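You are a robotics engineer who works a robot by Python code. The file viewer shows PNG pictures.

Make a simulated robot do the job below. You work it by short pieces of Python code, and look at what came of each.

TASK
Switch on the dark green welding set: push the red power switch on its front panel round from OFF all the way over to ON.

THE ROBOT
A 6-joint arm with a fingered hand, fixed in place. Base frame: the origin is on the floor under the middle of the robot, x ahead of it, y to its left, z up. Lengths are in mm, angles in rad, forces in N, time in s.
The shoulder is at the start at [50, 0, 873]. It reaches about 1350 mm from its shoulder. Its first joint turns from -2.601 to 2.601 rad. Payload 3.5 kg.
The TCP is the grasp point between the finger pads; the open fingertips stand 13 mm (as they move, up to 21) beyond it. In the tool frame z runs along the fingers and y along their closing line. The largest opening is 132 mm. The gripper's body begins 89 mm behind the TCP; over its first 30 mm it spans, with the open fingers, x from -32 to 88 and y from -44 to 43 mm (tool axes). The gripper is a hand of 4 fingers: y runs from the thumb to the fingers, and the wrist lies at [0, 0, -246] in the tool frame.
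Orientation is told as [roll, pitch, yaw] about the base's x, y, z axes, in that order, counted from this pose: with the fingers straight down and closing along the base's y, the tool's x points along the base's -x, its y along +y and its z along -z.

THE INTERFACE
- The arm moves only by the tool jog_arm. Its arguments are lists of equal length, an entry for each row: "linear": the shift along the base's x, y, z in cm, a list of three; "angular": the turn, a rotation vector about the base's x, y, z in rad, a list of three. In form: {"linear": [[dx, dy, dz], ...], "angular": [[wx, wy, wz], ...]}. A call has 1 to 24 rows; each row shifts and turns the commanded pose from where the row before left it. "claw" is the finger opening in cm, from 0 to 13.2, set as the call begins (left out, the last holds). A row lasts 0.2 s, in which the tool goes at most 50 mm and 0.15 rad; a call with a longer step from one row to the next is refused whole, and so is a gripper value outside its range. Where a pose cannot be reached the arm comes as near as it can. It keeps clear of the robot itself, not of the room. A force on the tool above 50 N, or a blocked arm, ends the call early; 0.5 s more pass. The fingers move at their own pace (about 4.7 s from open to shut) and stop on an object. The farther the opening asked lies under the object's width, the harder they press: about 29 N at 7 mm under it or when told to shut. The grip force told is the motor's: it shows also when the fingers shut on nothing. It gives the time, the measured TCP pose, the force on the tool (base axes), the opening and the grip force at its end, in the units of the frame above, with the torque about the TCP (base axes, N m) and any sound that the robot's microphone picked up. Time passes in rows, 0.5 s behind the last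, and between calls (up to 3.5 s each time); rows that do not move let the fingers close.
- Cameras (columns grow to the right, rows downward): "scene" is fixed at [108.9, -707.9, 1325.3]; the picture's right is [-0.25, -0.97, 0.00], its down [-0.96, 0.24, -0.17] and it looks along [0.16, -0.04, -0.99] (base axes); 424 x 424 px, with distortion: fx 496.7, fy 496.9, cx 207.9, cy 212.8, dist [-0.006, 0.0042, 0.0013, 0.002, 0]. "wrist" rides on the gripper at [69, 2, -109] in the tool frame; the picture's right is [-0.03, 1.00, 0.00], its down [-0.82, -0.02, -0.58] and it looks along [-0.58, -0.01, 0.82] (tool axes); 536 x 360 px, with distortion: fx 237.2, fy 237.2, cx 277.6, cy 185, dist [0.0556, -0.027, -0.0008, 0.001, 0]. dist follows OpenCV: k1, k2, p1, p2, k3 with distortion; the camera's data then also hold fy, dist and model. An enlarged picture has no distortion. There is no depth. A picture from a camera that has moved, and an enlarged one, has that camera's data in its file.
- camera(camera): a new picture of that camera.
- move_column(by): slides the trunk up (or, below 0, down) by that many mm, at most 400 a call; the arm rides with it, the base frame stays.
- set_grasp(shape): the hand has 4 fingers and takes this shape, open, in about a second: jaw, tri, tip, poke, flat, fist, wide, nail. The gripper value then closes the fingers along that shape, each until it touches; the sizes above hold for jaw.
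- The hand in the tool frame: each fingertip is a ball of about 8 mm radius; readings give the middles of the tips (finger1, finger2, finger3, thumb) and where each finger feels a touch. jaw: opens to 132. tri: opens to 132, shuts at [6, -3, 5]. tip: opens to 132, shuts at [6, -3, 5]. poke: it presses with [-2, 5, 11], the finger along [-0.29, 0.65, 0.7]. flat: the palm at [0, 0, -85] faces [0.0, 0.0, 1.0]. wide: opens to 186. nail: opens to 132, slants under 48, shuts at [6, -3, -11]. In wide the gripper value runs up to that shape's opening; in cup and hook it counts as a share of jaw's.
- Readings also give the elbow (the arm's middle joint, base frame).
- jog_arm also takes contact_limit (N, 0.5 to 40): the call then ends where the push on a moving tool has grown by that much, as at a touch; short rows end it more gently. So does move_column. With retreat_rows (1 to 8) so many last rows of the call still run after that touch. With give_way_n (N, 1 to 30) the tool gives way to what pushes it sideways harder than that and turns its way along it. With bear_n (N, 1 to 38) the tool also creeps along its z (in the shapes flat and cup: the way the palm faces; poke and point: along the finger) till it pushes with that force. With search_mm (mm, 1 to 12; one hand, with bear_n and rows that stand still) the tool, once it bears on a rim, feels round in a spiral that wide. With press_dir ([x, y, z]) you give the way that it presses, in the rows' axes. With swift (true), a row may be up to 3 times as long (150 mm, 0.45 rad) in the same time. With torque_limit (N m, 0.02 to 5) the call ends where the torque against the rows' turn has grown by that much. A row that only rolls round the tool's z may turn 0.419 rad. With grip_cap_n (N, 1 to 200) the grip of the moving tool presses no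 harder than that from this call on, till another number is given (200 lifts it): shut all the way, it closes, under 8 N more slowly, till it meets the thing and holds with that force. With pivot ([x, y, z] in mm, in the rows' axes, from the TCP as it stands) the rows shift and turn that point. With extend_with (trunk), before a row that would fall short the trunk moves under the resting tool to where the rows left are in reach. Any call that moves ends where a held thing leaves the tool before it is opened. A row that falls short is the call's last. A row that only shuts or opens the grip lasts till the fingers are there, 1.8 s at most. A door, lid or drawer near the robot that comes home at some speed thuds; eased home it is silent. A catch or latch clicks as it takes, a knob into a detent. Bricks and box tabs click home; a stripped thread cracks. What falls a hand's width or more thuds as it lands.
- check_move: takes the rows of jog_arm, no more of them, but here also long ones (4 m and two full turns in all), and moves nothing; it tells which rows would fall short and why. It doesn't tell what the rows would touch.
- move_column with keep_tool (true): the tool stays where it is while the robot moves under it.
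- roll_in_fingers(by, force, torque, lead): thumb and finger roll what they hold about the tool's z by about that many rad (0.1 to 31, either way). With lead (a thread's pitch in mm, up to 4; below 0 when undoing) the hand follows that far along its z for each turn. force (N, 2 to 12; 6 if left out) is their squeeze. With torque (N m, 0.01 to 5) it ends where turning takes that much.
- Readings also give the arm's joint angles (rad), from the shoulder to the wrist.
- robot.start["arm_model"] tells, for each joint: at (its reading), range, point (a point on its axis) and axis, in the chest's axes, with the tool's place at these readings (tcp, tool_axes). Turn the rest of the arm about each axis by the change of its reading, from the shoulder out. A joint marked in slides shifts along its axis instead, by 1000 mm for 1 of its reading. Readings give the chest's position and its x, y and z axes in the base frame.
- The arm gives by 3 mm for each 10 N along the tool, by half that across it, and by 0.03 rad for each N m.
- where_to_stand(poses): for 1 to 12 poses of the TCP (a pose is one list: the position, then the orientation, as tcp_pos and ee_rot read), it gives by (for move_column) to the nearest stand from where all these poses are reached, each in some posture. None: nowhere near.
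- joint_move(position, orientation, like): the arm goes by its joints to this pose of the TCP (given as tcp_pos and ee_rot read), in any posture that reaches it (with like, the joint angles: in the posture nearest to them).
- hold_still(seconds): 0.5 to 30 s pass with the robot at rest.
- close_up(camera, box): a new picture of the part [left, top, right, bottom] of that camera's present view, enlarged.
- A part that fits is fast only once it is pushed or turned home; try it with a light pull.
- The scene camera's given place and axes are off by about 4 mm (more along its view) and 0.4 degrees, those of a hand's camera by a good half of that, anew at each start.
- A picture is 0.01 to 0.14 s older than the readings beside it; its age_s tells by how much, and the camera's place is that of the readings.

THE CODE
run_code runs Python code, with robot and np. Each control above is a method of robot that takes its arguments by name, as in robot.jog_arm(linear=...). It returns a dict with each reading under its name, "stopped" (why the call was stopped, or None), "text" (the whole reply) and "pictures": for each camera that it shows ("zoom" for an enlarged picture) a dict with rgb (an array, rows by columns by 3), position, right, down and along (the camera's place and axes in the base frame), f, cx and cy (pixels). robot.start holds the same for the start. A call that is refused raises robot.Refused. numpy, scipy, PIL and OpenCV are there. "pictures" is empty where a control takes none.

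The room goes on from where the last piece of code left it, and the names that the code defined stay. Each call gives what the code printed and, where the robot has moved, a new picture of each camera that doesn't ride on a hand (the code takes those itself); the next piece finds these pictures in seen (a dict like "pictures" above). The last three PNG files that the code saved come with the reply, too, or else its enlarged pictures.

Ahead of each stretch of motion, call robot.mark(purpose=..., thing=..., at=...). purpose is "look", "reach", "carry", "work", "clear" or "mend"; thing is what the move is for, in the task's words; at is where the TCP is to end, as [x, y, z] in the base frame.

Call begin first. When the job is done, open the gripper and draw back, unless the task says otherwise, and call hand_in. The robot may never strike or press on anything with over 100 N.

Request:
begin()

```text
The code runs in /workdir/runs/start0.
time: 0.0
tcp_pos: [433.9, -549.4, 625.5]
ee_rot: [-0.002, 0.0, 0.0]
ft_force: [-0.5, 0.6, 0.7]
moment: [0.0, 0.0, -0.01]
finger_gap: 132.2
grip_force: 0.1
shape: jaw
fingertips: [[17.9, 74.3, 5.8], [-17.5, 74.0, 4.8], [-18.0, -74.0, 5.2], [18.3, -73.8, 4.8]]
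joint angles: [0.962, 0.0, 0.103, 0.087, 0.0, -1.571, -2.532]
elbow: [376.9, -467.0, 873.0]
trunk travel left (down, up): [-538.0, 432.0]
chest position: [-0.0, -0.3, 873.0]
chest axes: [[1.0, 0.0, 0.0], [0.0, 1.0, 0.0], [0.0, 0.0, 1.0]]
at 0 s; pictures: scene
```

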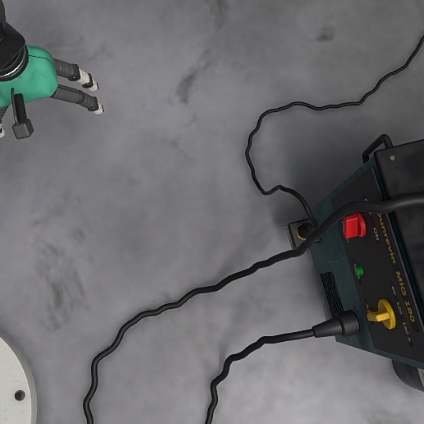

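```python
from PIL import Image
print(robot.start.keys())
print(robot.start['arm_model'])
r=robot.close_up(camera='scene',box=[300,170,424,370]); print(r['text']); z=r['pictures']['zoom']; print({k:v for k,v in z.items() if k!='rgb'}, z['rgb'].shape)
Image.fromarray(z['rgb']).save('a.png')
r=robot.close_up(camera='scene',box=[325,192,395,262]); z2=r['pictures']['zoom'];print({k:v for k,v in z2.items() if k!='rgb'}, z2['rgb'].shape)
Image.fromarray(z2['rgb']).save('b.png')
r=robot.camera(camera='wrist'); w0=r['pictures']['wrist'];print({k:v for k,v in w0.items() if k!='rgb'})
Image.fromarray(w0['rgb']).save('c.png')
```

```text
dict_keys(['stopped', 'text', 'time', 'tcp_pos', 'ee_rot', 'ft_force', 'moment', 'finger_gap', 'grip_force', 'shape', 'fingertips', 'joint angles', 'elbow', 'trunk travel left (down, up)', 'chest position', 'chest axes', 'pictures', 'arm_model'])
{'at': [0.96115, 0.00017, 0.10228, 0.08779, 0.0, -1.5708, -2.53195], 'range': [[-2.56563, 2.56563], [0.0, 0.0], [0.0, 0.31416], [0.0, 0.31416], [-2.86234, 2.86234], [-2.00713, 2.00713], [-3.00197, 3.00197]], 'point': [[50.0, 0.0, -110.0], [50.0, 0.0, 0.0], [314.7, -379.0, 0.0], [376.4, -467.4, 0.0], [376.4, -467.4, 0.0], [433.7, -549.4, 0.0], [433.7, -549.4, -65.0]], 'axis': [[0.0, 0.0, -1.0], [0.0, 0.0, 0.0], [0.5726, -0.8199, 0.0], [0.5726, -0.8199, 0.0], [0.5726, -0.8199, 0.0], [-0.8199, -0.5726, 0.0001], [-0.0001, 0.0, -1.0]], 'slides': [False, False, True, True, False, False, False], 'tcp': [433.7, -549.4, -246.3], 'tool_axes': [[-1.0, 0.0, 0.0001], [0.0, 1.0, 0.0], [-0.0001, 0.0, -1.0]]}
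2.12 times; it has an f, cx and cy of its own
{'position': array([ 108.9, -707.9, 1325.3]), 'right': array([-0.2454, -0.9694,  0.    ]), 'down': array([-0.9554,  0.2418, -0.1697]), 'along': array([ 0.1645, -0.0416, -0.9855]), 'f': 1053.7, 'cx': -35.6, 'cy': 91.0, 'age_s': 0.034} (424, 424, 3)
{'position': array([ 108.9, -707.9, 1325.3]), 'right': array([-0.2454, -0.9694,  0.    ]), 'down': array([-0.9554,  0.2418, -0.1697]), 'along': array([ 0.1645, -0.0416, -0.9855]), 'f': 3012.9, 'cx': -709.3, 'cy': 126.3, 'age_s': 0.034} (424, 424, 3)
{'position': array([ 365.1, -548. ,  736.2]), 'right': array([2.470e-02, 9.997e-01, 6.000e-04]), 'down': array([ 0.8155, -0.0205,  0.5784]), 'along': array([ 0.5783, -0.0138, -0.8158]), 'f': 237.2, 'cx': 277.6, 'cy': 185.0, 'fy': 237.2, 'dist': array([ 0.0556, -0.027 , -0.0008,  0.001 ,  0.    ]), 'model': 'radial', 'age_s': 0.025}
at 0 s; pictures: a.png, b.png, c.png
```

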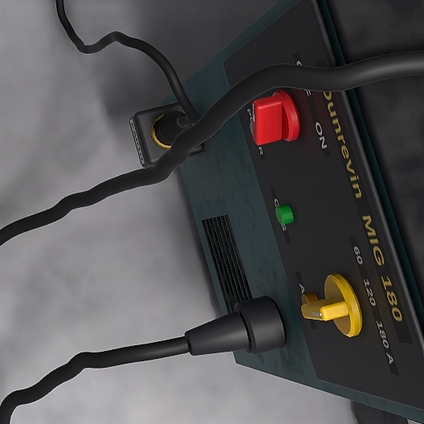

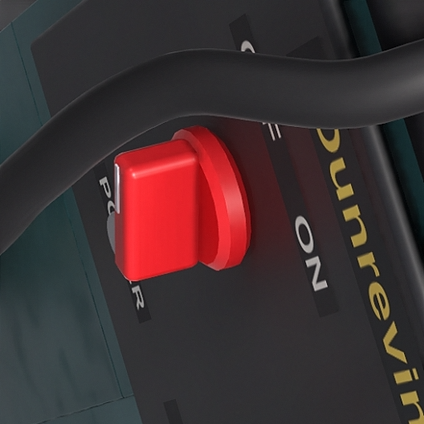

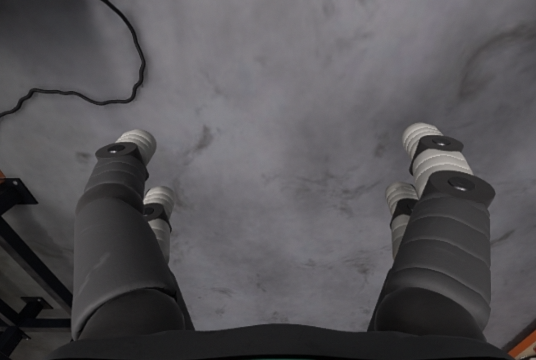

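```python
import cv2
S=robot.start['pictures']['scene']
print({k:v for k,v in S.items() if k!='rgb'})
def mosaic(cam,box,step,F):
    # undistorted mosaic with focal F in this camera's frame
    out=None
    tiles=[]
    for y in range(box[1],box[3],step):
        for x in range(box[0],box[2],step):
            b=[max(0,x-2),max(0,y-2),min(box[2],x+step+2),min(box[3],y+step+2)]
            z=robot.close_up(camera=cam,box=b)['pictures']['zoom']; tiles.append(z)
    xs=[];ys=[]
    for z in tiles:
        h,w=z['rgb'].shape[:2]
        xs+=[(0-z['cx'])/z['f'],(w-z['cx'])/z['f']]; ys+=[(0-z['cy'])/z['f'],(h-z['cy'])/z['f']]
    cx=-min(xs)*F; cy=-min(ys)*F; W=int((max(xs)-min(xs))*F); H=int((max(ys)-min(ys))*F)
    out=np.zeros((H,W,3),np.uint8)
    for z in tiles:
        s=F/z['f']; M=np.array([[s,0,cx-s*z['cx']],[0,s,cy-s*z['cy']]])
        im=cv2.warpAffine(z['rgb'],M,(W,H),flags=cv2.INTER_LINEAR); m=cv2.warpAffine(np.ones(z['rgb'].shape[:2],np.float32),M,(W,H))>0.999
        out[m]=im[m]
    p={k:tiles[0][k] for k in ['position','right','down','along']}; p.update(f=F,cx=cx,cy=cy,rgb=out)
    return p
M1=mosaic('scene',[280,124,424,412],72,2000)
Image.fromarray(M1['rgb']).save('m1.png'); print(M1['rgb'].shape,M1['cx'],M1['cy'])
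g=(255*(M1['rgb']/255.)**0.55).astype(np.uint8); Image.fromarray(g).save('m1g.png')
```

```text
{'position': array([ 108.9, -707.9, 1325.3]), 'right': array([-0.2454, -0.9694,  0.    ]), 'down': array([-0.9554,  0.2418, -0.1697]), 'along': array([ 0.1645, -0.0416, -0.9855]), 'f': 496.7, 'cx': 207.9, 'cy': 212.8, 'fy': 496.9, 'dist': array([-0.006 ,  0.0042,  0.0013,  0.002 ,  0.    ]), 'model': 'radial', 'age_s': 0.034}
(1170, 590, 3) -281.50336924795505 365.96728178830665
at 0 s; pictures: m1.png, m1g.png
```

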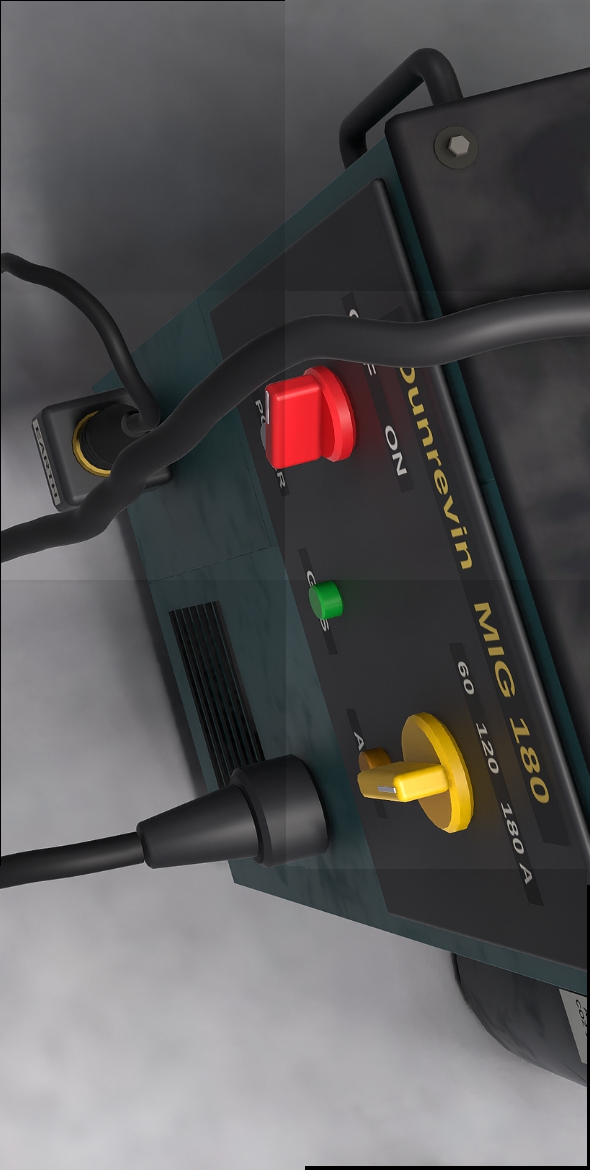

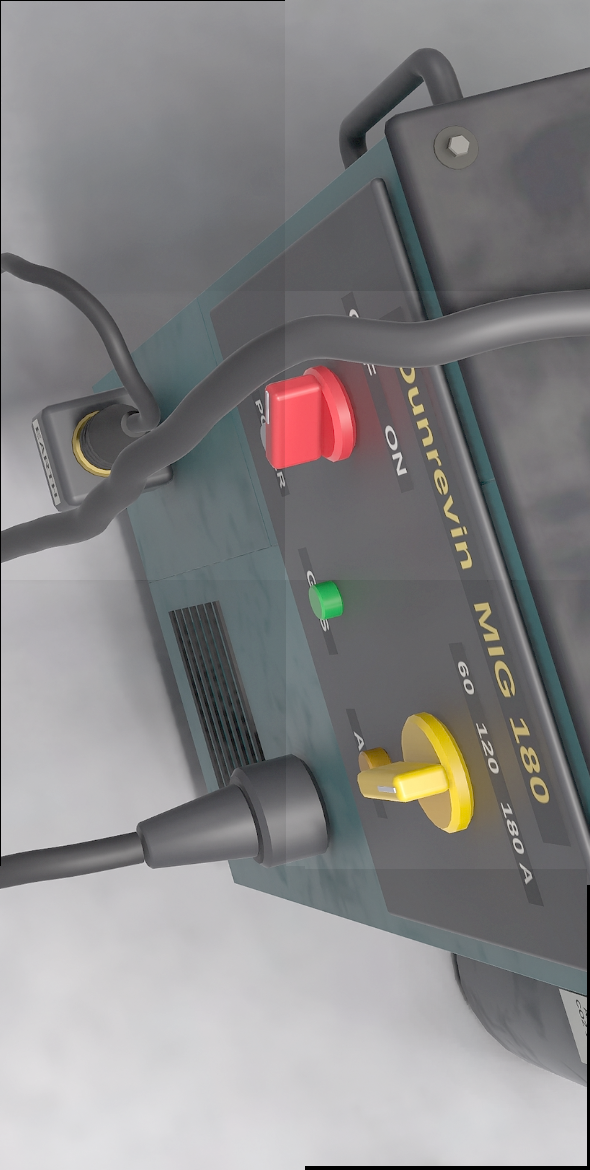

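```python
def ray(p,u,v):
    if 'dist' in p:
        K=np.array([[p['f'],0,p['cx']],[0,p['fy'],p['cy']],[0,0,1]])
        x,y=cv2.undistortPoints(np.array([[[u,v]]],float),K,np.array(p['dist']))[0,0]
    else: x,y=(u-p['cx'])/p['f'],(v-p['cy'])/p['f']
    d=np.array(p['along'])+x*np.array(p['right'])+y*np.array(p['down']); return d/np.linalg.norm(d)
def atz(p,u,v,z):
    d=ray(p,u,v); return p['position']+d*(z-p['position'][2])/d[2]
def onplane(p,u,v,P,n):
    d=ray(p,u,v); return p['position']+d*np.dot(P-p['position'],n)/np.dot(d,n)
def proj(p,X):
    X=np.asarray(X,float)-p['position']; x=X@p['right']/(X@p['along']); y=X@p['down']/(X@p['along'])
    if 'dist' in p:
        k1,k2,p1,p2,k3=p['dist']; r2=x*x+y*y; s=1+k1*r2+k2*r2*r2
        x,y=x*s+2*p1*x*y+p2*(r2+2*x*x), y*s+p1*(r2+2*y*y)+2*p2*x*y
    return np.stack([p['cx']+p['f']*x,p['cy']+p.get('fy',p['f'])*y],-1)
for a,b,z in [((210,314),(388,911),400),((92,387),(235,882),100),((385,125),(589,800),600),((375,183),(587,880),550)]:
    A=atz(M1,*a,z);B=atz(M1,*b,z); print(A,B,np.linalg.norm(B-A),np.degrees(np.arctan2(*(A-B)[[1,0]])))
A=atz(M1,92,387,60);B=atz(M1,235,882,60)
e=(B-A)/np.linalg.norm(B-A); n=np.cross(e,[0,0,1]); print(e,n)
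for nm,q in dict(tl=(385,135),ptl=(378,180),pbl=(210,314),pbr=(388,911),knob=(333,414),green=(336,600),yel=(447,772)).items():
    print(nm,onplane(M1,*q,A,n))
uu,vv=np.meshgrid(np.arange(-20,340,0.4),np.arange(620,300,-0.4))
X=A[None,None]*[1,1,0]+uu[...,None]*e+vv[...,None]*np.array([0,0,1])
q=proj(M1,X).astype(np.float32)
Image.fromarray(cv2.remap(g,q[...,0],q[...,1],cv2.INTER_LINEAR)).save('rect.png')
```

```text
[ 230.58062477 -977.74437388  400.        ] [ -50.74474523 -977.14053739  400.        ] 281.32601804032186 -0.12297941443384293
[ 243.71092212 -981.05472129  100.        ] [ -64.17033167 -981.1778376   100.        ] 307.88127840934663 0.022911575885778482
[  257.58202988 -1003.85631477   600.        ] [   2.73067989 -999.52927345  600.        ] 254.88808108550072 -0.9727136469026895
[  245.86024865 -1013.17452059   550.        ] [  -32.44548089 -1009.56027841   550.        ] 278.329196888009 -0.7440349267744488
[-9.99999920e-01 -3.99882425e-04  0.00000000e+00] [-3.99882425e-04  9.99999920e-01  0.00000000e+00]
tl [ 247.61096431 -989.97207562  631.28756491]
ptl [ 235.63640073 -989.97686404  612.49341854]
pbl [ 236.09652505 -989.97668004  358.05525708]
pbr [ -58.4257014  -990.09445432  355.48122343]
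knob [ 164.8362767  -990.00517577  488.58319921]
green [  88.08331466 -990.03586793  417.94556224]
yel [  11.86971139 -990.06634441  492.59577631]
at 0 s; pictures: rect.png
```

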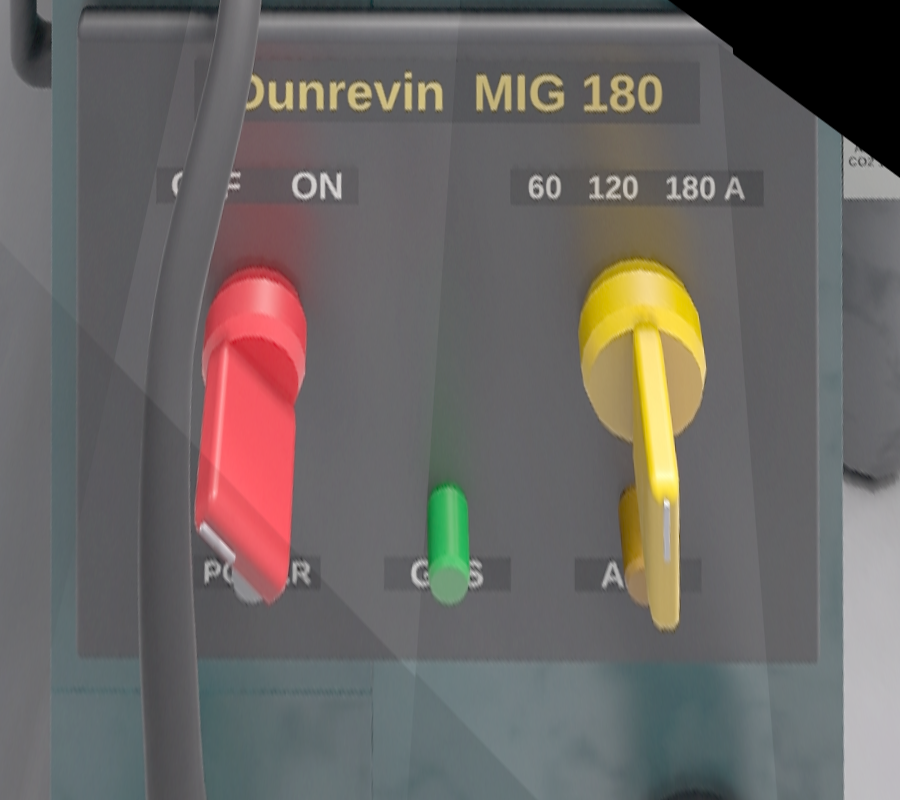

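```python
from scipy.spatial.transform import Rotation as Ro, Slerp
R0=np.diag([-1.,1,-1])
def Rof(r): return Ro.from_euler('xyz',r['ee_rot']).as_matrix()@R0
def eul(R): return Ro.from_matrix(R@R0.T).as_euler('xyz')
def Rpanel(a):  # a: clockwise turn seen from the front, 0 = camera below
    Rb=np.array([[0,0,-1],[1,0,0],[0,-1,0]],float).T
    return Ro.from_rotvec(np.array([0,-1,0])*a).as_matrix()@Rb
def rows(poses):
    L=[];A_=[]
    for (p0,Ra),(p1,Rb) in zip(poses[:-1],poses[1:]):
        L.append(((np.array(p1)-p0)/10).tolist()); A_.append(Ro.from_matrix(Rb@Ra.T).as_rotvec().tolist())
    return dict(linear=L,angular=A_)
def wcam(p,R):
    return dict(position=p+R@[69,2,-109],right=R@[-0.025,1,0],down=R@[-0.8155,-0.02,-0.578],along=R@[-0.578,-0.014,0.816],f=237.2,cx=277.6,cy=185)
st=robot.start; Ra=Rof(st); pa=np.array(st['tcp_pos']); wa=pa-246*Ra[:,2]
Rb=Rpanel(-np.pi/4); wb=np.array([160,-550,wa[2]])
sl=Slerp([0,1],Ro.from_matrix([Ra,Rb])); N=14
path=[]
for i in range(N+1):
    s=i/N; R=sl(s).as_matrix(); sw=1-(1-s)**2; w=wa+(wb-wa)*sw; p=w+246*R[:,2]; path.append((p,R))
    print(i,p.round(),proj(wcam(p,R),[165,-980,490]).round(),proj(wcam(p,R),[175,-970,0]).round())
rw=rows(path); print(np.linalg.norm(rw['linear'],axis=1).round(1),np.linalg.norm(rw['angular'],axis=1).round(2))
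print(robot.check_move(**rw)['text'])
```

```text
0 [ 434. -549.  626.] [-866. -589.] [ 74. -88.]
1 [ 406. -576.  627.] [-407. -298.] [124. -74.]
2 [ 380. -602.  632.] [-190. -172.] [168. -68.]
3 [ 356. -628.  640.] [ -59. -106.] [209. -68.]
4 [ 332. -654.  651.] [ 31. -70.] [249. -74.]
5 [ 310. -678.  665.] [ 99. -50.] [290. -85.]
6 [ 289. -701.  681.] [155. -41.] [ 333. -104.]
7 [ 269. -722.  700.] [204. -40.] [ 383. -133.]
8 [ 250. -740.  721.] [251. -47.] [ 443. -176.]
9 [ 232. -757.  744.] [298. -61.] [ 525. -243.]
10 [ 215. -771.  768.] [349. -85.] [ 647. -355.]
11 [ 199. -782.  793.] [ 408. -122.] [ 871. -576.]
12 [ 185. -790.  819.] [ 485. -180.] [ 1467. -1191.]
13 [ 172. -794.  845.] [ 598. -279.] [ 10942. -11201.]
14 [ 160. -796.  871.] [ 799. -471.] [-1371.  1839.]
[3.8 3.7 3.7 3.6 3.6 3.5 3.5 3.4 3.3 3.3 3.2 3.1 3.  2.9] [0.12 0.12 0.12 0.12 0.12 0.12 0.12 0.12 0.12 0.12 0.12 0.12 0.12 0.12]
every row is in reach
fingertips at the last pose, as now bent (base frame): [[199.0, -801.0, 808.0], [225.0, -801.0, 833.0], [120.0, -801.0, 938.0], [95.0, -801.0, 912.0]]
at 0 s; pictures: scene
```

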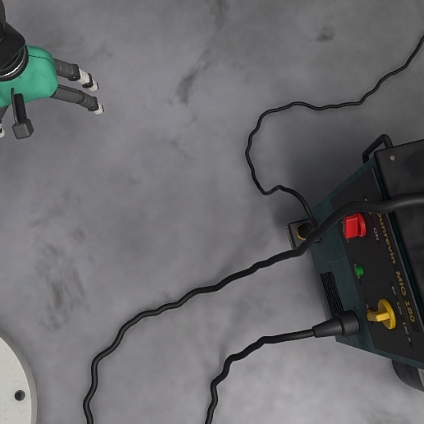

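```python
robot.mark(purpose='reach',thing='red power switch',at=[150,-800,490])
r=robot.set_grasp(shape='poke'); print(r['text'])
w=robot.camera(camera='wrist')['pictures']['wrist']; Image.fromarray(w['rgb']).resize((1072,720)).save('c.png')
z=robot.close_up(camera='scene',box=[0,10,140,150])['pictures']['zoom']; Image.fromarray(z['rgb']).save('a.png')
```

```text
time: 1.6
tcp_pos: [433.8, -549.4, 625.5]
ee_rot: [-0.002, 0.0, 0.0]
ft_force: [0.8, 0.3, 0.3]
moment: [-0.01, 0.01, 0.0]
finger_gap: 0.0
grip_force: 0.1
shape: poke
fingertips: [[18.7, 12.6, -27.8], [-18.3, 10.5, -30.7], [-18.0, -10.0, -31.4], [0.9, 0.2, 3.7]]
joint angles: [0.962, 0.0, 0.103, 0.087, 0.0, -1.571, -2.532]
elbow: [376.9, -467.0, 873.0]
trunk travel left (down, up): [-538.0, 432.0]
chest position: [-0.0, -0.3, 873.0]
chest axes: [[1.0, 0.0, 0.0], [0.0, 1.0, 0.0], [0.0, 0.0, 1.0]]
at 2 s; pictures: scene, c.png, a.png
```

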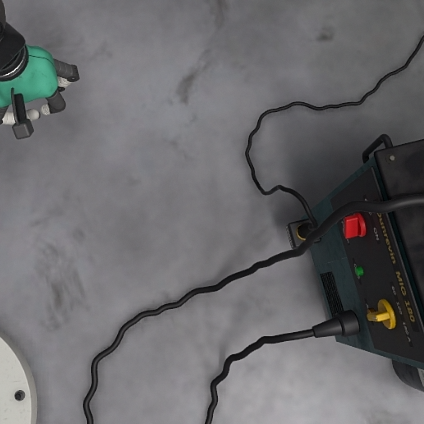

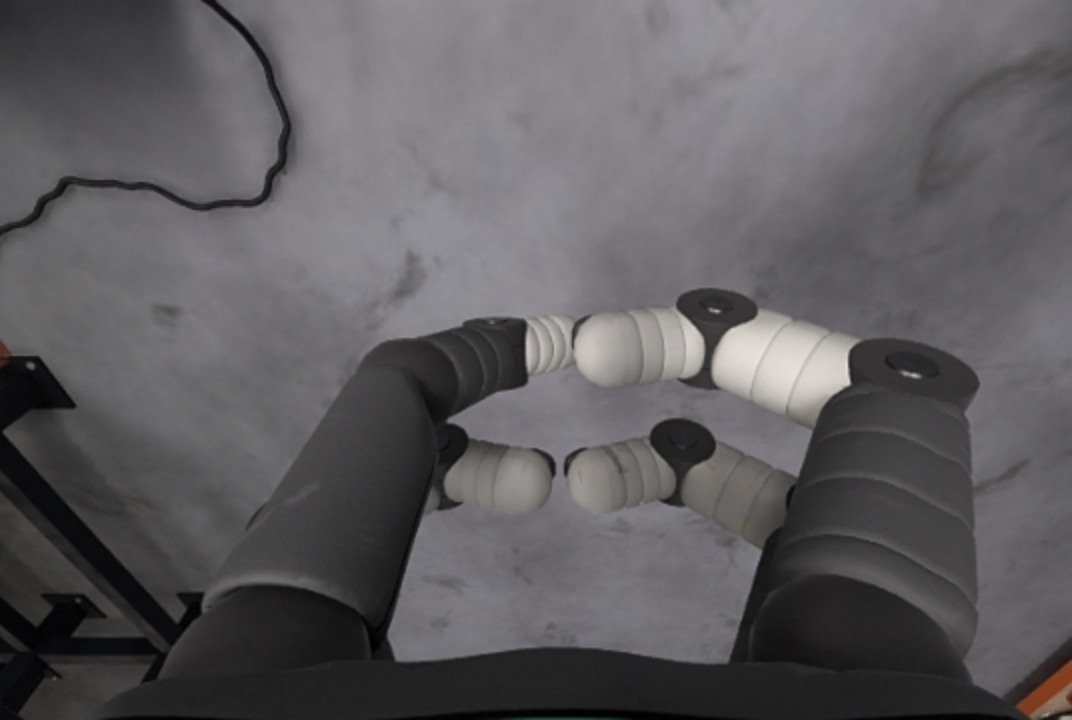

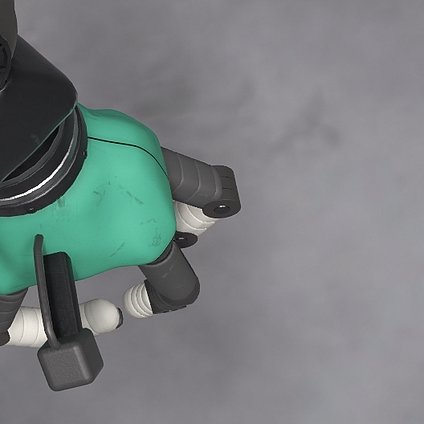

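```python
Rb=Rpanel(0); wb=np.array([150,-550,wa[2]])
sl=Slerp([0,1],Ro.from_matrix([Ra,Rb])); N=16
path=[]
for i in range(N+1):
    s=i/N; R=sl(s).as_matrix(); sw=1-(1-s)**1.5; w=wa+(wb-wa)*sw; p=w+246*R[:,2]; path.append((p,R))
    print(i,p.round(),proj(wcam(p,R),[165,-980,490]).round(),proj(wcam(p,R),[175,-970,200]).round(),proj(wcam(p,R),[150,-750,400]).round())
rw=rows(path); print(np.linalg.norm(rw['linear'],axis=1).round(1),np.linalg.norm(rw['angular'],axis=1).round(2))
print(robot.check_move(**rw)['text'])
for q in [(300,250),(250,270),(200,291),(130,320),(95,370)]:
    print(q,[atz(S,*q,z).round() for z in (0,200,400)])
for q in [(315,331),(265,341),(225,365),(210,420)]:
    print(q,[atz(S,*q,z).round() for z in (0,200,400)])
```

```text
0 [ 434. -549.  626.] [-866. -589.] [ -26. -140.] [ -46. -385.]
1 [ 426. -569.  627.] [-573. -377.] [   8. -130.] [ -26. -380.]
2 [ 416. -589.  631.] [-383. -251.] [  39. -126.] [  -3. -380.]
3 [ 406. -610.  638.] [-250. -175.] [  68. -129.] [  21. -389.]
4 [ 394. -632.  648.] [-152. -128.] [  94. -137.] [  46. -411.]
5 [ 381. -653.  660.] [ -78. -100.] [ 119. -153.] [  70. -450.]
6 [ 367. -674.  674.] [-18. -87.] [ 142. -177.] [  93. -516.]
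7 [ 350. -695.  690.] [ 30. -84.] [ 164. -213.] [ 115. -626.]
8 [ 332. -714.  708.] [ 70. -91.] [ 185. -264.] [ 135. -819.]
9 [ 313. -732.  727.] [ 105. -107.] [ 206. -339.] [  154. -1208.]
10 [ 292. -748.  747.] [ 136. -135.] [ 228. -453.] [  170. -2301.]
11 [ 269. -762.  768.] [ 164. -176.] [ 251. -645.] [   130. -18750.]
12 [ 245. -774.  790.] [ 190. -237.] [  281. -1021.] [ 227. 3246.]
13 [ 221. -783.  811.] [ 215. -331.] [  333. -2077.] [ 239. 1548.]
14 [ 196. -790.  832.] [ 240. -487.] [  1002. -20975.] [ 256. 1043.]
15 [ 172. -795.  852.] [ 267. -783.] [ 190. 3015.] [273. 802.]
16 [ 150. -796.  871.] [  299. -1543.] [ 262. 1506.] [293. 662.]
[2.1 2.3 2.4 2.6 2.8 2.9 3.1 3.2 3.3 3.3 3.4 3.4 3.4 3.3 3.2 2.9] [0.13 0.13 0.13 0.13 0.13 0.13 0.13 0.13 0.13 0.13 0.13 0.13 0.13 0.13
 0.13 0.13]
every row is in reach
fingertips at the last pose, as now bent (base frame): [[162.0, -768.0, 855.0], [160.0, -764.0, 891.0], [140.0, -765.0, 891.0], [150.0, -800.0, 872.0]]
(300, 250) [array([ 172., -978.,    0.]), array([ 163., -937.,  200.]), array([ 153., -896.,  400.])]
(250, 270) [array([ 154., -834.,    0.]), array([ 147., -815.,  200.]), array([ 140., -796.,  400.])]
(200, 291) [array([ 133., -692.,    0.]), array([ 129., -695.,  200.]), array([ 125., -697.,  400.])]
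(130, 320) [array([ 105., -497.,    0.]), array([ 106., -529.,  200.]), array([ 106., -561.,  400.])]
(95, 370) [array([   4., -382.,    0.]), array([  20., -431.,  200.]), array([  36., -480.,  400.])]
(315, 331) [array([ -40., -957.,    0.]), array([ -18., -919.,  200.]), array([   5., -882.,  400.])]
(265, 341) [array([ -33., -824.,    0.]), array([ -11., -807.,  200.]), array([  10., -789.,  400.])]
(225, 365) [array([ -65., -709.,    0.]), array([ -39., -709.,  200.]), array([ -13., -709.,  400.])]
(210, 420) [array([-185., -638.,    0.]), array([-141., -649.,  200.]), array([ -97., -659.,  400.])]
at 2 s; pictures: scene
```

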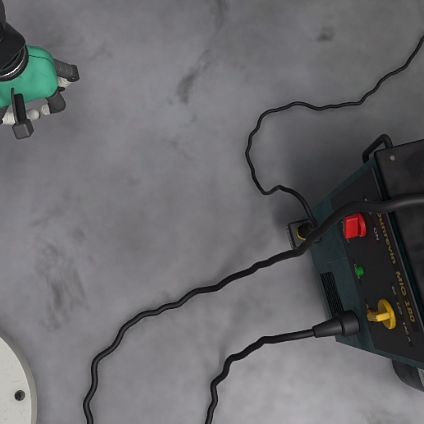

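```python
N=18; path=[]
for i in range(N+1):
    s=i/N; R=Ro.from_rotvec([-np.pi/2*(1-np.cos(s*np.pi/2)),0,0]).as_matrix()@Ro.from_rotvec([0,0,-np.pi/2*np.sin(s*np.pi/2)]).as_matrix()@R0
    sw=1-(1-s)**1.7; w=wa+(wb-wa)*sw; p=w+246*R[:,2]; path.append((p,R))
    print(i,p.round(),proj(wcam(p,R),[165,-980,490]).round(),proj(wcam(p,R),[175,-970,200]).round(),proj(wcam(p,R),[150,-750,400]).round())
print(path[-1][1].round(2))
rw=rows(path); print(np.linalg.norm(rw['linear'],axis=1).round(1),np.linalg.norm(rw['angular'],axis=1).round(2))
print(robot.check_move(**rw)['text'])
```

```text
0 [ 434. -549.  625.] [-877. -594.] [ -28. -140.] [ -49. -385.]
1 [ 408. -550.  626.] [-491. -190.] [  0. -54.] [ -27. -224.]
2 [ 382. -555.  626.] [-280.   -5.] [35. 10.] [   9. -112.]
3 [ 358. -562.  626.] [-144.   91.] [71. 54.] [ 47. -37.]
4 [ 335. -573.  627.] [-48. 143.] [107.  83.] [85. 12.]
5 [ 313. -585.  628.] [ 25. 171.] [140. 100.] [120.  41.]
6 [ 292. -601.  631.] [ 82. 184.] [170. 106.] [152.  54.]
7 [ 273. -618.  635.] [128. 185.] [197. 103.] [180.  55.]
8 [ 255. -638.  642.] [166. 179.] [221.  92.] [205.  45.]
9 [ 237. -659.  651.] [196. 166.] [242.  72.] [226.  22.]
10 [ 222. -681.  663.] [221. 146.] [259.  44.] [244. -16.]
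11 [ 207. -703.  679.] [242. 120.] [274.   4.] [258. -73.]
12 [ 194. -724.  698.] [257.  86.] [285. -53.] [ 268. -167.]
13 [ 182. -744.  720.] [269.  42.] [ 294. -136.] [ 274. -336.]
14 [ 172. -761.  746.] [278. -18.] [ 300. -271.] [ 275. -742.]
15 [ 163. -776.  774.] [ 283. -103.] [ 306. -539.] [  243. -3245.]
16 [ 157. -787.  805.] [ 286. -242.] [  320. -1370.] [ 320. 2286.]
17 [ 152. -794.  838.] [ 289. -528.] [-7.0000e+00  1.6994e+04] [300. 980.]
18 [ 150. -796.  871.] [  299. -1543.] [ 262. 1506.] [293. 662.]
[[-0.  1.  0.]
 [ 0.  0. -1.]
 [-1. -0. -0.]]
[2.6 2.6 2.5 2.5 2.5 2.6 2.7 2.8 2.9 3.  3.  3.1 3.2 3.3 3.3 3.4 3.4 3.4] [0.14 0.14 0.14 0.14 0.14 0.14 0.14 0.14 0.14 0.14 0.14 0.14 0.14 0.14
 0.14 0.14 0.14 0.14]
every row is in reach
fingertips at the last pose, as now bent (base frame): [[162.0, -768.0, 855.0], [160.0, -764.0, 891.0], [140.0, -765.0, 891.0], [150.0, -800.0, 872.0]]
at 2 s; pictures: scene
```

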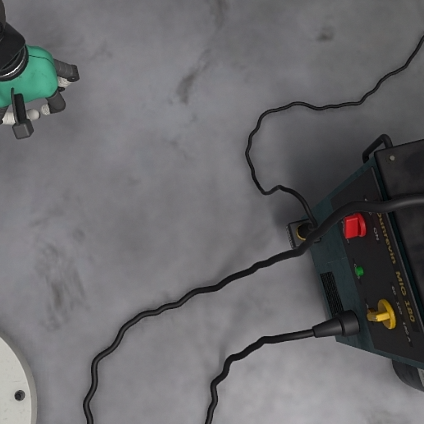

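```python
robot.mark(purpose='reach',thing='red power switch',at=path[11][0].round().tolist())
r=robot.jog_arm(**rows(path[:12])); print(r['text'])
W1=robot.camera(camera='wrist')['pictures']['wrist']; Image.fromarray(W1['rgb']).resize((1072,720),Image.LANCZOS).save('c.png')
Z1=robot.close_up(camera='wrist',box=[197,90,287,150])['pictures']['zoom']; Image.fromarray(Z1['rgb']).resize((1072,720),Image.LANCZOS).save('a.png');print(Z1['rgb'].shape)
```

```text
time: 3.3
tcp_pos: [300.0, -595.9, 631.1]
ee_rot: [-0.134, -0.127, -0.735]
ft_force: [0.1, -0.1, 1.5]
moment: [-0.01, 0.01, -0.02]
finger_gap: 0.0
grip_force: 0.1
shape: poke
fingertips: [[18.5, 11.1, -33.2], [-17.6, 10.6, -32.5], [-18.0, -10.8, -33.7], [0.1, 0.3, 6.1]]
joint angles: [1.147, 0.0, 0.068, 0.056, -0.073, -1.4, -1.967]
elbow: [258.8, -456.1, 873.0]
out of reach, approached as far as the arm can: row 6 (row 6: the arm can't take that pose from this posture; short by 8.0 mm and 0.052 rad)
joints allow a turn about the tool's z of: [4.887, -1.047]
trunk travel left (down, up): [-538.0, 432.0]
chest position: [-0.0, -0.3, 873.0]
chest axes: [[1.0, 0.0, 0.0], [0.0, 1.0, 0.0], [0.0, 0.0, 1.0]]
(357, 536, 3)
at 3 s; pictures: scene, c.png, a.png
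```

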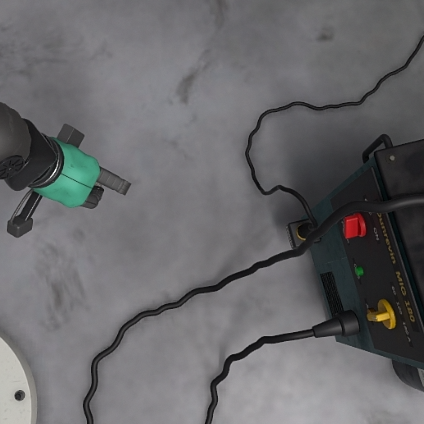

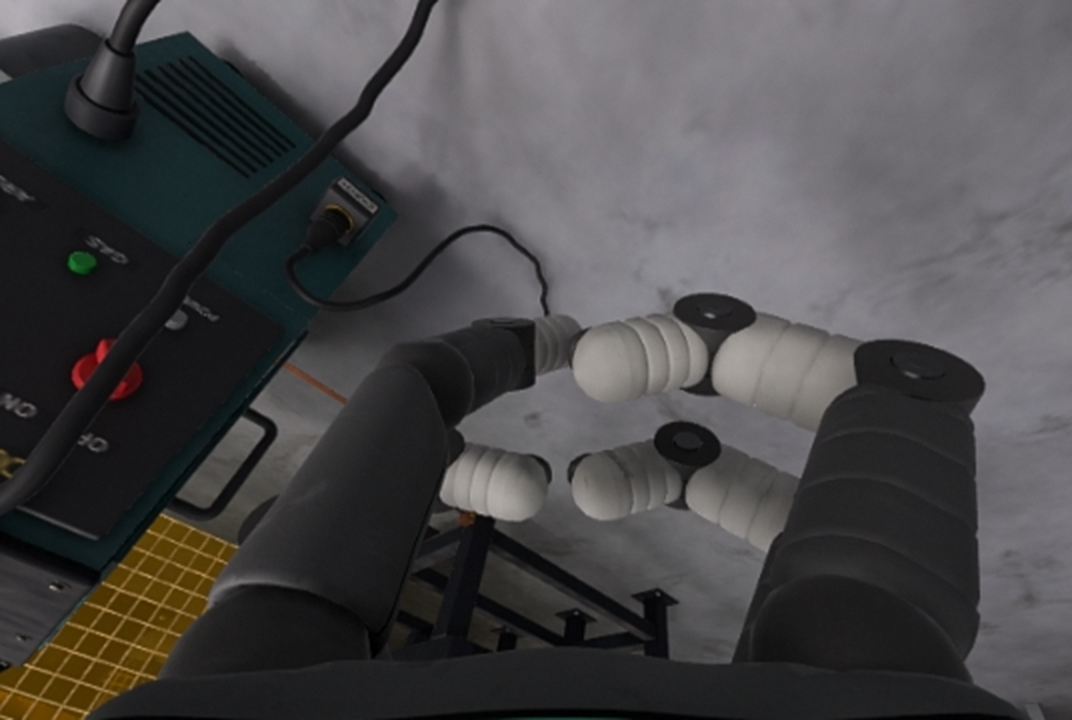

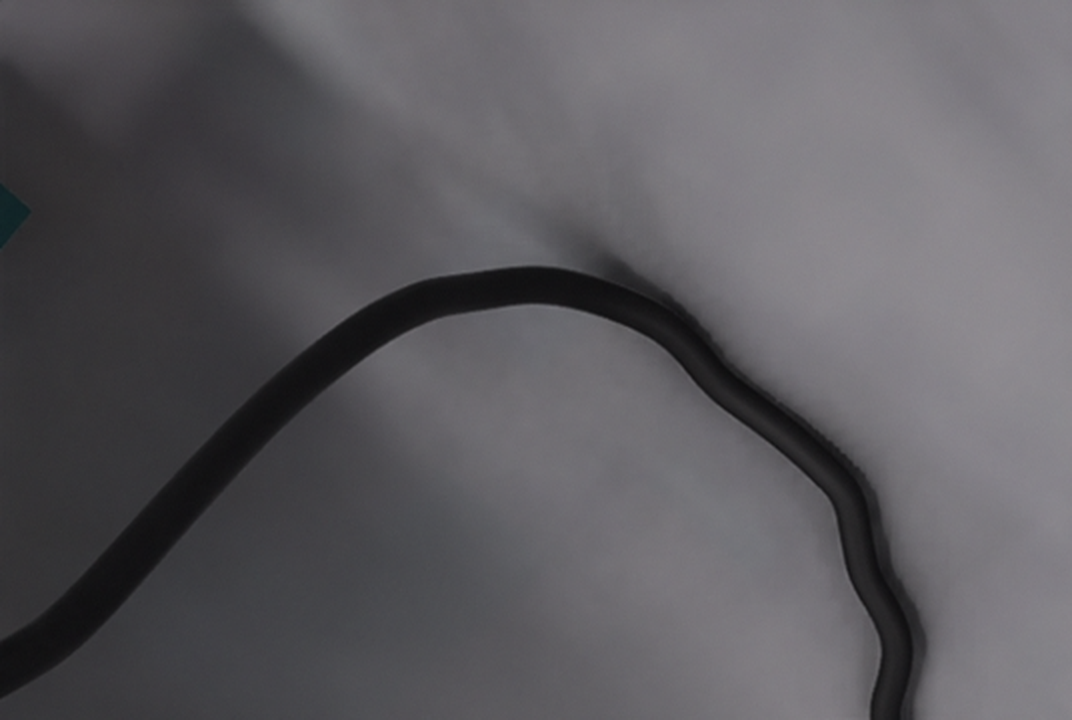

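```python
def gam(im,g=0.55): return (255*(im/255.)**g).astype(np.uint8)
M2=mosaic('wrist',[0,0,240,300],60,1000)
Image.fromarray(gam(M2['rgb'])).save('m2.png'); print(M2['rgb'].shape,{k:v for k,v in M2.items() if k!='rgb'})
```

```text
(1254, 1091, 3) {'position': array([ 250.5, -528.5,  729. ]), 'right': array([ 0.6952,  0.7074, -0.1277]), 'down': array([ 0.5836, -0.4517,  0.6748]), 'along': array([ 0.4197, -0.5436, -0.7269]), 'f': 1000, 'cx': 1177.70728828563, 'cy': 775.2774821347118}
at 3 s; pictures: m2.png
```

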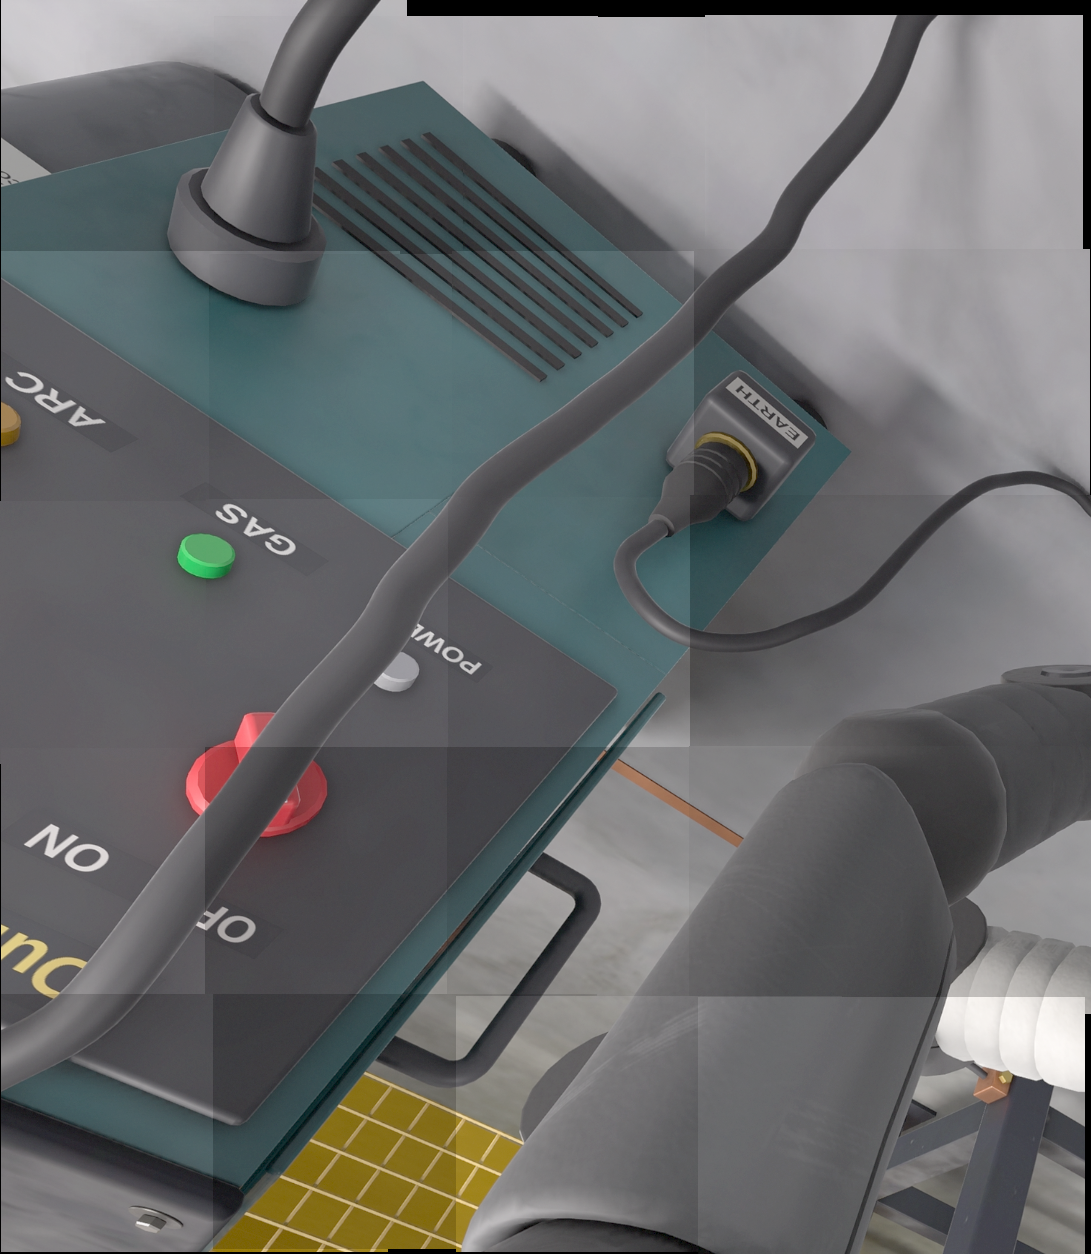

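```python
def tri(*obs):
    A_=np.zeros((3,3));b=np.zeros(3);L=[]
    for p,q in obs:
        d=ray(p,*q);P=np.eye(3)-np.outer(d,d);A_+=P;b+=P@p['position'];L.append((P,p['position']))
    X=np.linalg.solve(A_,b); return X.round(1),[round(float(np.linalg.norm(P@(X-o))),1) for P,o in L]
pts=dict(pbl=((210,314),(617,691)),bl=((92,387),(851,451)),br=((235,882),(423,81)),green=((319,602),(208,550)),bolt=((459,146),(149,1222)),ON=((396,451),(67,850)),ptl=((375,183),(243,1119)),earth=((45,459),(767,412)))
for k,(a,b) in pts.items(): print(k,tri((M1,a),(M2,b)))
c1=np.array([(589,313),(530,316),(480,330),(430,343),(380,342),(330,336),(290,345),(240,375),(200,410),(165,447),(130,468),(105,500),(92,524),(50,532),(0,546)],float)
c2=np.array([(0,1060),(50,1035),(100,993),(150,925),(200,865),(250,797),(300,730),(350,675),(385,630),(405,585),(450,540),(480,492),(540,445),(600,397),(660,352),(720,287),(775,245),(797,200),(850,135),(890,80),(915,17)],float)
def dens(c,k=30): return np.concatenate([np.linspace(a,b,k,endpoint=False) for a,b in zip(c[:-1],c[1:])])
d2=dens(c2)
for q in c1:
    res=[tri((M1,q),(M2,t)) for t in d2]; j=np.argmin([x[1][0] for x in res]); print(q,d2[j].round(),res[j])
```

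```text
pbl (array([ 237.9, -988.5,  365. ]), [2.8, 2.8])
bl (array([ 250.3, -989.8,   64. ]), [2.7, 2.7])
br (array([ -66.4, -994. ,   55.1]), [5.0, 5.0])
green (array([  92.1, -981.6,  424.5]), [3.1, 3.1])
bolt (array([  238.1, -1014.4,   631.8]), [1.0, 1.0])
ON (array([ 143.2, -990.7,  547.1]), [2.5, 2.5])
ptl (array([ 238.7, -993.7,  600.1]), [1.7, 1.7])
earth (array([ 202.6, -925.3,  183.5]), [1.8, 1.8])
[589. 313.] [  45. 1038.] (array([  171.9, -1064.7,   580.5]), [0.0, 0.0])
[530. 316.] [  47. 1037.] (array([  175.7, -1039.7,   587. ]), [0.0, 0.0])
[480. 330.] [112. 977.] (array([  177.2, -1029. ,   565.2]), [0.0, 0.0])
[430. 343.] [133. 948.] (array([  177.5, -1010.9,   559.8]), [0.0, 0.0])
[380. 342.] [127. 957.] (array([ 181.6, -987.9,  571.2]), [0.1, 0.1])
[330. 336.] [110. 979.] (array([ 186.8, -964.4,  587.1]), [0.0, 0.0])
[290. 345.] [125. 959.] (array([ 187.5, -949.5,  585.1]), [0.1, 0.1])
[240. 375.] [200. 865.] (array([ 184. , -936.8,  555.7]), [0.0, 0.0])
[200. 410.] [275. 764.] (array([ 177.7, -927.7,  518.8]), [0.0, 0.0])
[165. 447.] [369. 651.] (array([ 170.4, -922.9,  465.7]), [0.0, 0.0])
[130. 468.] [398. 600.] (array([ 166.4, -909.4,  449.4]), [0.0, 0.0])
[105. 500.] [466. 514.] (array([ 158.2, -905.5,  399.5]), [0.1, 0.1])
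[ 92. 524.] [552. 435.] (array([ 152.2, -911.6,  325.8]), [0.1, 0.1])
[ 50. 532.] [612. 388.] (array([ 155. , -896.5,  290.6]), [0.0, 0.0])
[  0. 546.] [684. 326.] (array([ 156.6, -877.4,  240. ]), [0.0, 0.0])
at 3 s; pictures: none, as the robot has not moved
```

```python
from scipy.optimize import least_squares
am=robot.start['arm_model']
def fk(q,h=873):
    T=np.eye(4)
    for i in range(7):
        d=q[i]-am['at'][i]; ax=np.array(am['axis'][i]); P=np.array(am['point'][i]); Ti=np.eye(4)
        if am['slides'][i]: Ti[:3,3]=ax*d*1000
        else:
            Rr=Ro.from_rotvec(ax*d).as_matrix(); Ti[:3,:3]=Rr; Ti[:3,3]=P-Rr@P
        T=T@Ti
    return T[:3,:3]@am['tcp']+T[:3,3]+[0,0,h], T[:3,:3]@np.array(am['tool_axes']).T
def ik(p,R,q0,h=873):
    mk=lambda v:np.array([v[0],0,v[1],v[1],v[2],v[3],v[4]])
    def f(v):
        a,b=fk(mk(v),v[5]); return np.r_[a-p,200*Ro.from_matrix(b@R.T).as_rotvec()]
    s=least_squares(f,[q0[0],q0[2],q0[4],q0[5],q0[6],h]); return mk(s.x),s.x[5],s.cost
def Rc(th):
    th=np.radians(th); return np.array([[np.cos(th),np.sin(th),0],[0,0,1],[np.sin(th),-np.cos(th),0]]).T
q0=np.array(r['joint angles']); print(fk(q0)[0], np.array(r['tcp_pos'])+Rof(r)@[69,2,-109])
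pre=np.array([75,-895,872.])
q1,h,c=ik(pre,Rc(52),[1.8,0,.14,.14,-1.57,-1.1,-1.57]); print(q1.round(3),h,c)
q1b,h,c=ik(pre,Rc(52),[1.8,0,.14,.14,1.57,-1.1,-1.57]); print(q1b.round(3),h,c)
qq=q1 if q1[5]<0 else q1b
path2=[fk(q0+(qq-q0)*s) for s in np.linspace(0,1,23)]
print(np.array([p for p,R in path2]).round()[::3])
print(robot.check_move(**rows(path2))['text'])
print(robot.where_to_stand(poses=[[75,-895,490,*eul(Rc(52))],[147,-965,491,*eul(Rc(52))],[168,-965,472,*eul(Rc(52))]])['text'])
```

```text
[ 299.47717639 -596.06254054  630.93041413] [ 250.19571427 -528.5766742   729.248372  ]
[ 1.794  0.     0.141  0.141  1.571 -1.131 -1.571] 871.9676023480824 1.3317523403156869e-24
[ 1.794  0.     0.141  0.141  1.571 -1.131 -1.571] 871.9676023480804 5.52935559908168e-26
[[ 299. -596.  631.]
 [ 307. -627.  635.]
 [ 308. -664.  651.]
 [ 298. -707.  678.]
 [ 275. -753.  714.]
 [ 236. -801.  758.]
 [ 179. -846.  806.]
 [ 104. -884.  856.]]
would fall short: row 4, 8, 12, 14, 16 (row 4: the arm can't take that pose from this posture; short by 7.0 mm and 0.052 rad; no clear posture reaches the last pose from here; with extend_with the robot looks for a place from which the rows are in reach)
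fingertips at the last pose, as now bent (base frame): [[60.0, -861.0, 887.0], [37.0, -889.0, 887.0], [37.0, -889.0, 865.0], [79.0, -899.0, 876.0]]
by: None
at 3 s; pictures: scene
```

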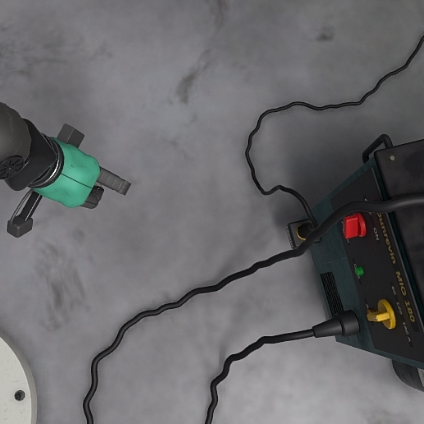

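```python
def Rg(th,roll): return Rc(th)@Ro.from_rotvec([0,0,np.radians(roll)]).as_matrix()
for th in (0,15,30,40,52,60):
    print(th,[ (roll,robot.where_to_stand(poses=[[160,-965,480,*eul(Rg(th,roll))]])['text']) for roll in (-90,-45,-10,0,10,45,90,180)])
print(eul(Rc(52)))
```

```text
solution.py:74: UserWarning: Gimbal lock detected. Setting third angle to zero since it is not possible to uniquely determine all angles.
0 [(-90, 'by: None'), (-45, 'by: None'), (-10, 'by: None'), (0, 'by: None'), (10, 'by: None'), (45, 'by: None'), (90, 'by: None'), (180, 'by: None')]
15 [(-90, 'by: None'), (-45, 'by: None'), (-10, 'by: None'), (0, 'by: None'), (10, 'by: None'), (45, 'by: None'), (90, 'by: None'), (180, 'by: None')]
30 [(-90, 'by: None'), (-45, 'by: None'), (-10, 'by: None'), (0, 'by: None'), (10, 'by: None'), (45, 'by: None'), (90, 'by: None'), (180, 'by: None')]
40 [(-90, 'by: None'), (-45, 'by: None'), (-10, 'by: None'), (0, 'by: None'), (10, 'by: None'), (45, 'by: None'), (90, 'by: None'), (180, 'by: None')]
52 [(-90, 'by: None'), (-45, 'by: None'), (-10, 'by: None'), (0, 'by: None'), (10, 'by: None'), (45, 'by: None'), (90, 'by: None'), (180, 'by: None')]
60 [(-90, 'by: None'), (-45, 'by: None'), (-10, 'by: None'), (0, 'by: None'), (10, 'by: None'), (45, 'by: None'), (90, 'by: None'), (180, 'by: None')]
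[ 1.57079633  0.         -2.23402144]
at 3 s; pictures: scene
```

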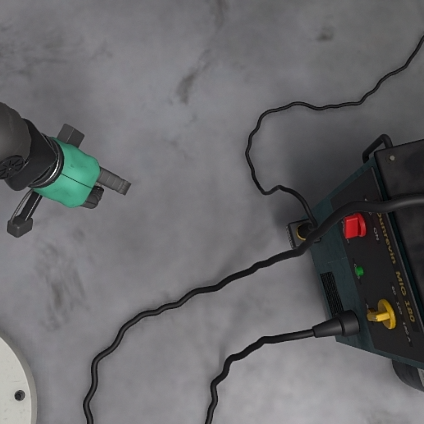

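```python
import warnings; warnings.filterwarnings('ignore')
pc=np.array(r['tcp_pos']);Rcur=Rof(r)
print(robot.where_to_stand(poses=[[*pc,*r['ee_rot']]])['text'])
for dz in (0,-5,-20,-50,-100,-200,-380,-400):
    print(dz,robot.where_to_stand(poses=[[*(pc+[0,0,dz]),*r['ee_rot']]])['text'],[robot.where_to_stand(poses=[[160,-965,872+dz,*eul(Rg(th,ro))]])['text'] for th,ro in ((0,-80),(0,0),(30,0),(52,0),(52,-45))])
for th,ro in ((0,-90),(0,0),(30,0),(52,0),(52,-45)):
    print(th,ro,robot.check_move(**rows([(pc,Rcur),(pre,Rg(th,ro))]))['text'])
print(robot.check_move(linear=[[0,0,-1]]*10,angular=[[0,0,0]]*10)['text'])
```

```text
by: 0.0
0 by: 0.0 ['by: 0.0', 'by: 0.0', 'by: 0.0', 'by: 0.0', 'by: 0.0']
-5 by: None ['by: None', 'by: None', 'by: None', 'by: None', 'by: None']
-20 by: None ['by: None', 'by: None', 'by: None', 'by: None', 'by: None']
-50 by: None ['by: None', 'by: None', 'by: None', 'by: None', 'by: None']
-100 by: -100.0 ['by: -100.0', 'by: -100.0', 'by: -100.0', 'by: -100.0', 'by: -100.0']
-200 by: -200.0 ['by: -200.0', 'by: -200.0', 'by: -200.0', 'by: -200.0', 'by: -200.0']
-380 by: None ['by: None', 'by: None', 'by: None', 'by: None', 'by: None']
-400 by: -400.0 ['by: -400.0', 'by: -400.0', 'by: -400.0', 'by: -400.0', 'by: -400.0']
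0 -90 would fall short: row 1 (row 1: the arm can't take that pose from this posture; short by 444.0 mm and 1.571 rad; another posture of the arm reaches the last pose; with extend_with the robot looks for a place from which the rows are in reach)
fingertips at the last pose, as now bent (base frame): [[85.0, -863.0, 857.0], [85.0, -863.0, 893.0], [63.0, -862.0, 893.0], [74.0, -902.0, 875.0]]
0 0 would fall short: row 1 (row 1: the arm can't take that pose from this posture; short by 445.0 mm and 2.548 rad; no clear posture reaches the last pose from here; with extend_with the robot looks for a place from which the rows are in reach)
fingertips at the last pose, as now bent (base frame): [[92.0, -863.0, 886.0], [56.0, -863.0, 886.0], [56.0, -862.0, 864.0], [74.0, -902.0, 875.0]]
30 0 would fall short: row 1 (row 1: the arm can't take that pose from this posture; short by 445.0 mm and 2.251 rad; no clear posture reaches the last pose from here; with extend_with the robot looks for a place from which the rows are in reach)
fingertips at the last pose, as now bent (base frame): [[73.0, -858.0, 886.0], [42.0, -876.0, 886.0], [42.0, -876.0, 864.0], [77.0, -901.0, 875.0]]
52 0 would fall short: row 1 (row 1: the arm can't take that pose from this posture; short by 445.0 mm and 2.059 rad; no clear posture reaches the last pose from here; with extend_with the robot looks for a place from which the rows are in reach)
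fingertips at the last pose, as now bent (base frame): [[59.0, -861.0, 886.0], [37.0, -889.0, 886.0], [37.0, -889.0, 864.0], [79.0, -899.0, 875.0]]
52 -45 would fall short: row 1 (row 1: the arm can't take that pose from this posture; short by 444.0 mm and 1.623 rad; no clear posture reaches the last pose from here; with extend_with the robot looks for a place from which the rows are in reach)
fingertips at the last pose, as now bent (base frame): [[61.0, -859.0, 870.0], [45.0, -879.0, 896.0], [35.0, -891.0, 880.0], [79.0, -899.0, 875.0]]
would fall short: row 1, 2, 3, 4, 5, 6, 7, 8, 9, 10 (row 1: the arm can't take that pose from this posture; short by 9.0 mm and 0.0 rad; no clear posture reaches the last pose from here; with extend_with the robot looks for a place from which the rows are in reach)
fingertips at the last pose, as now bent (base frame): [[293.0, -570.0, 563.0], [320.0, -594.0, 568.0], [305.0, -610.0, 571.0], [299.0, -598.0, 528.0]]
at 3 s; pictures: scene
```

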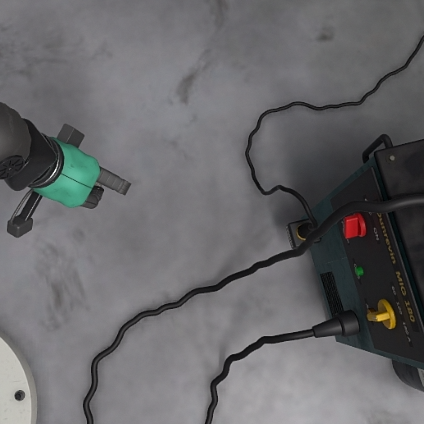

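```python
robot.mark(purpose='reach',thing='red power switch',at=pre.tolist())
r=robot.joint_move(position=pre.tolist(),orientation=eul(Rc(52)).tolist(),like=q1.tolist()); print(r['text'])
W2=robot.camera(camera='wrist')['pictures']['wrist']; Image.fromarray(gam(W2['rgb'],.7)).resize((1072,720),Image.LANCZOS).save('c.png')
```

```text
time: 6.2
tcp_pos: [73.6, -894.8, 872.3]
ee_rot: [1.569, -0.001, -2.233]
ft_force: [-0.4, 0.0, 0.3]
moment: [-0.02, -0.01, -0.02]
finger_gap: 0.0
grip_force: 0.1
shape: poke
fingertips: [[18.5, 11.1, -33.2], [-17.6, 10.6, -32.5], [-18.0, -10.8, -33.7], [0.1, 0.3, 6.1]]
joint angles: [1.796, 0.0, 0.147, 0.134, 1.567, -1.133, -1.571]
elbow: [-99.3, -647.8, 874.9]
trunk travel left (down, up): [-538.0, 432.0]
chest position: [-0.0, -0.3, 873.1]
chest axes: [[1.0, 0.0, -0.0001], [0.0, 1.0, 0.0], [0.0001, 0.0, 1.0]]
at 6 s; pictures: scene, c.png
```

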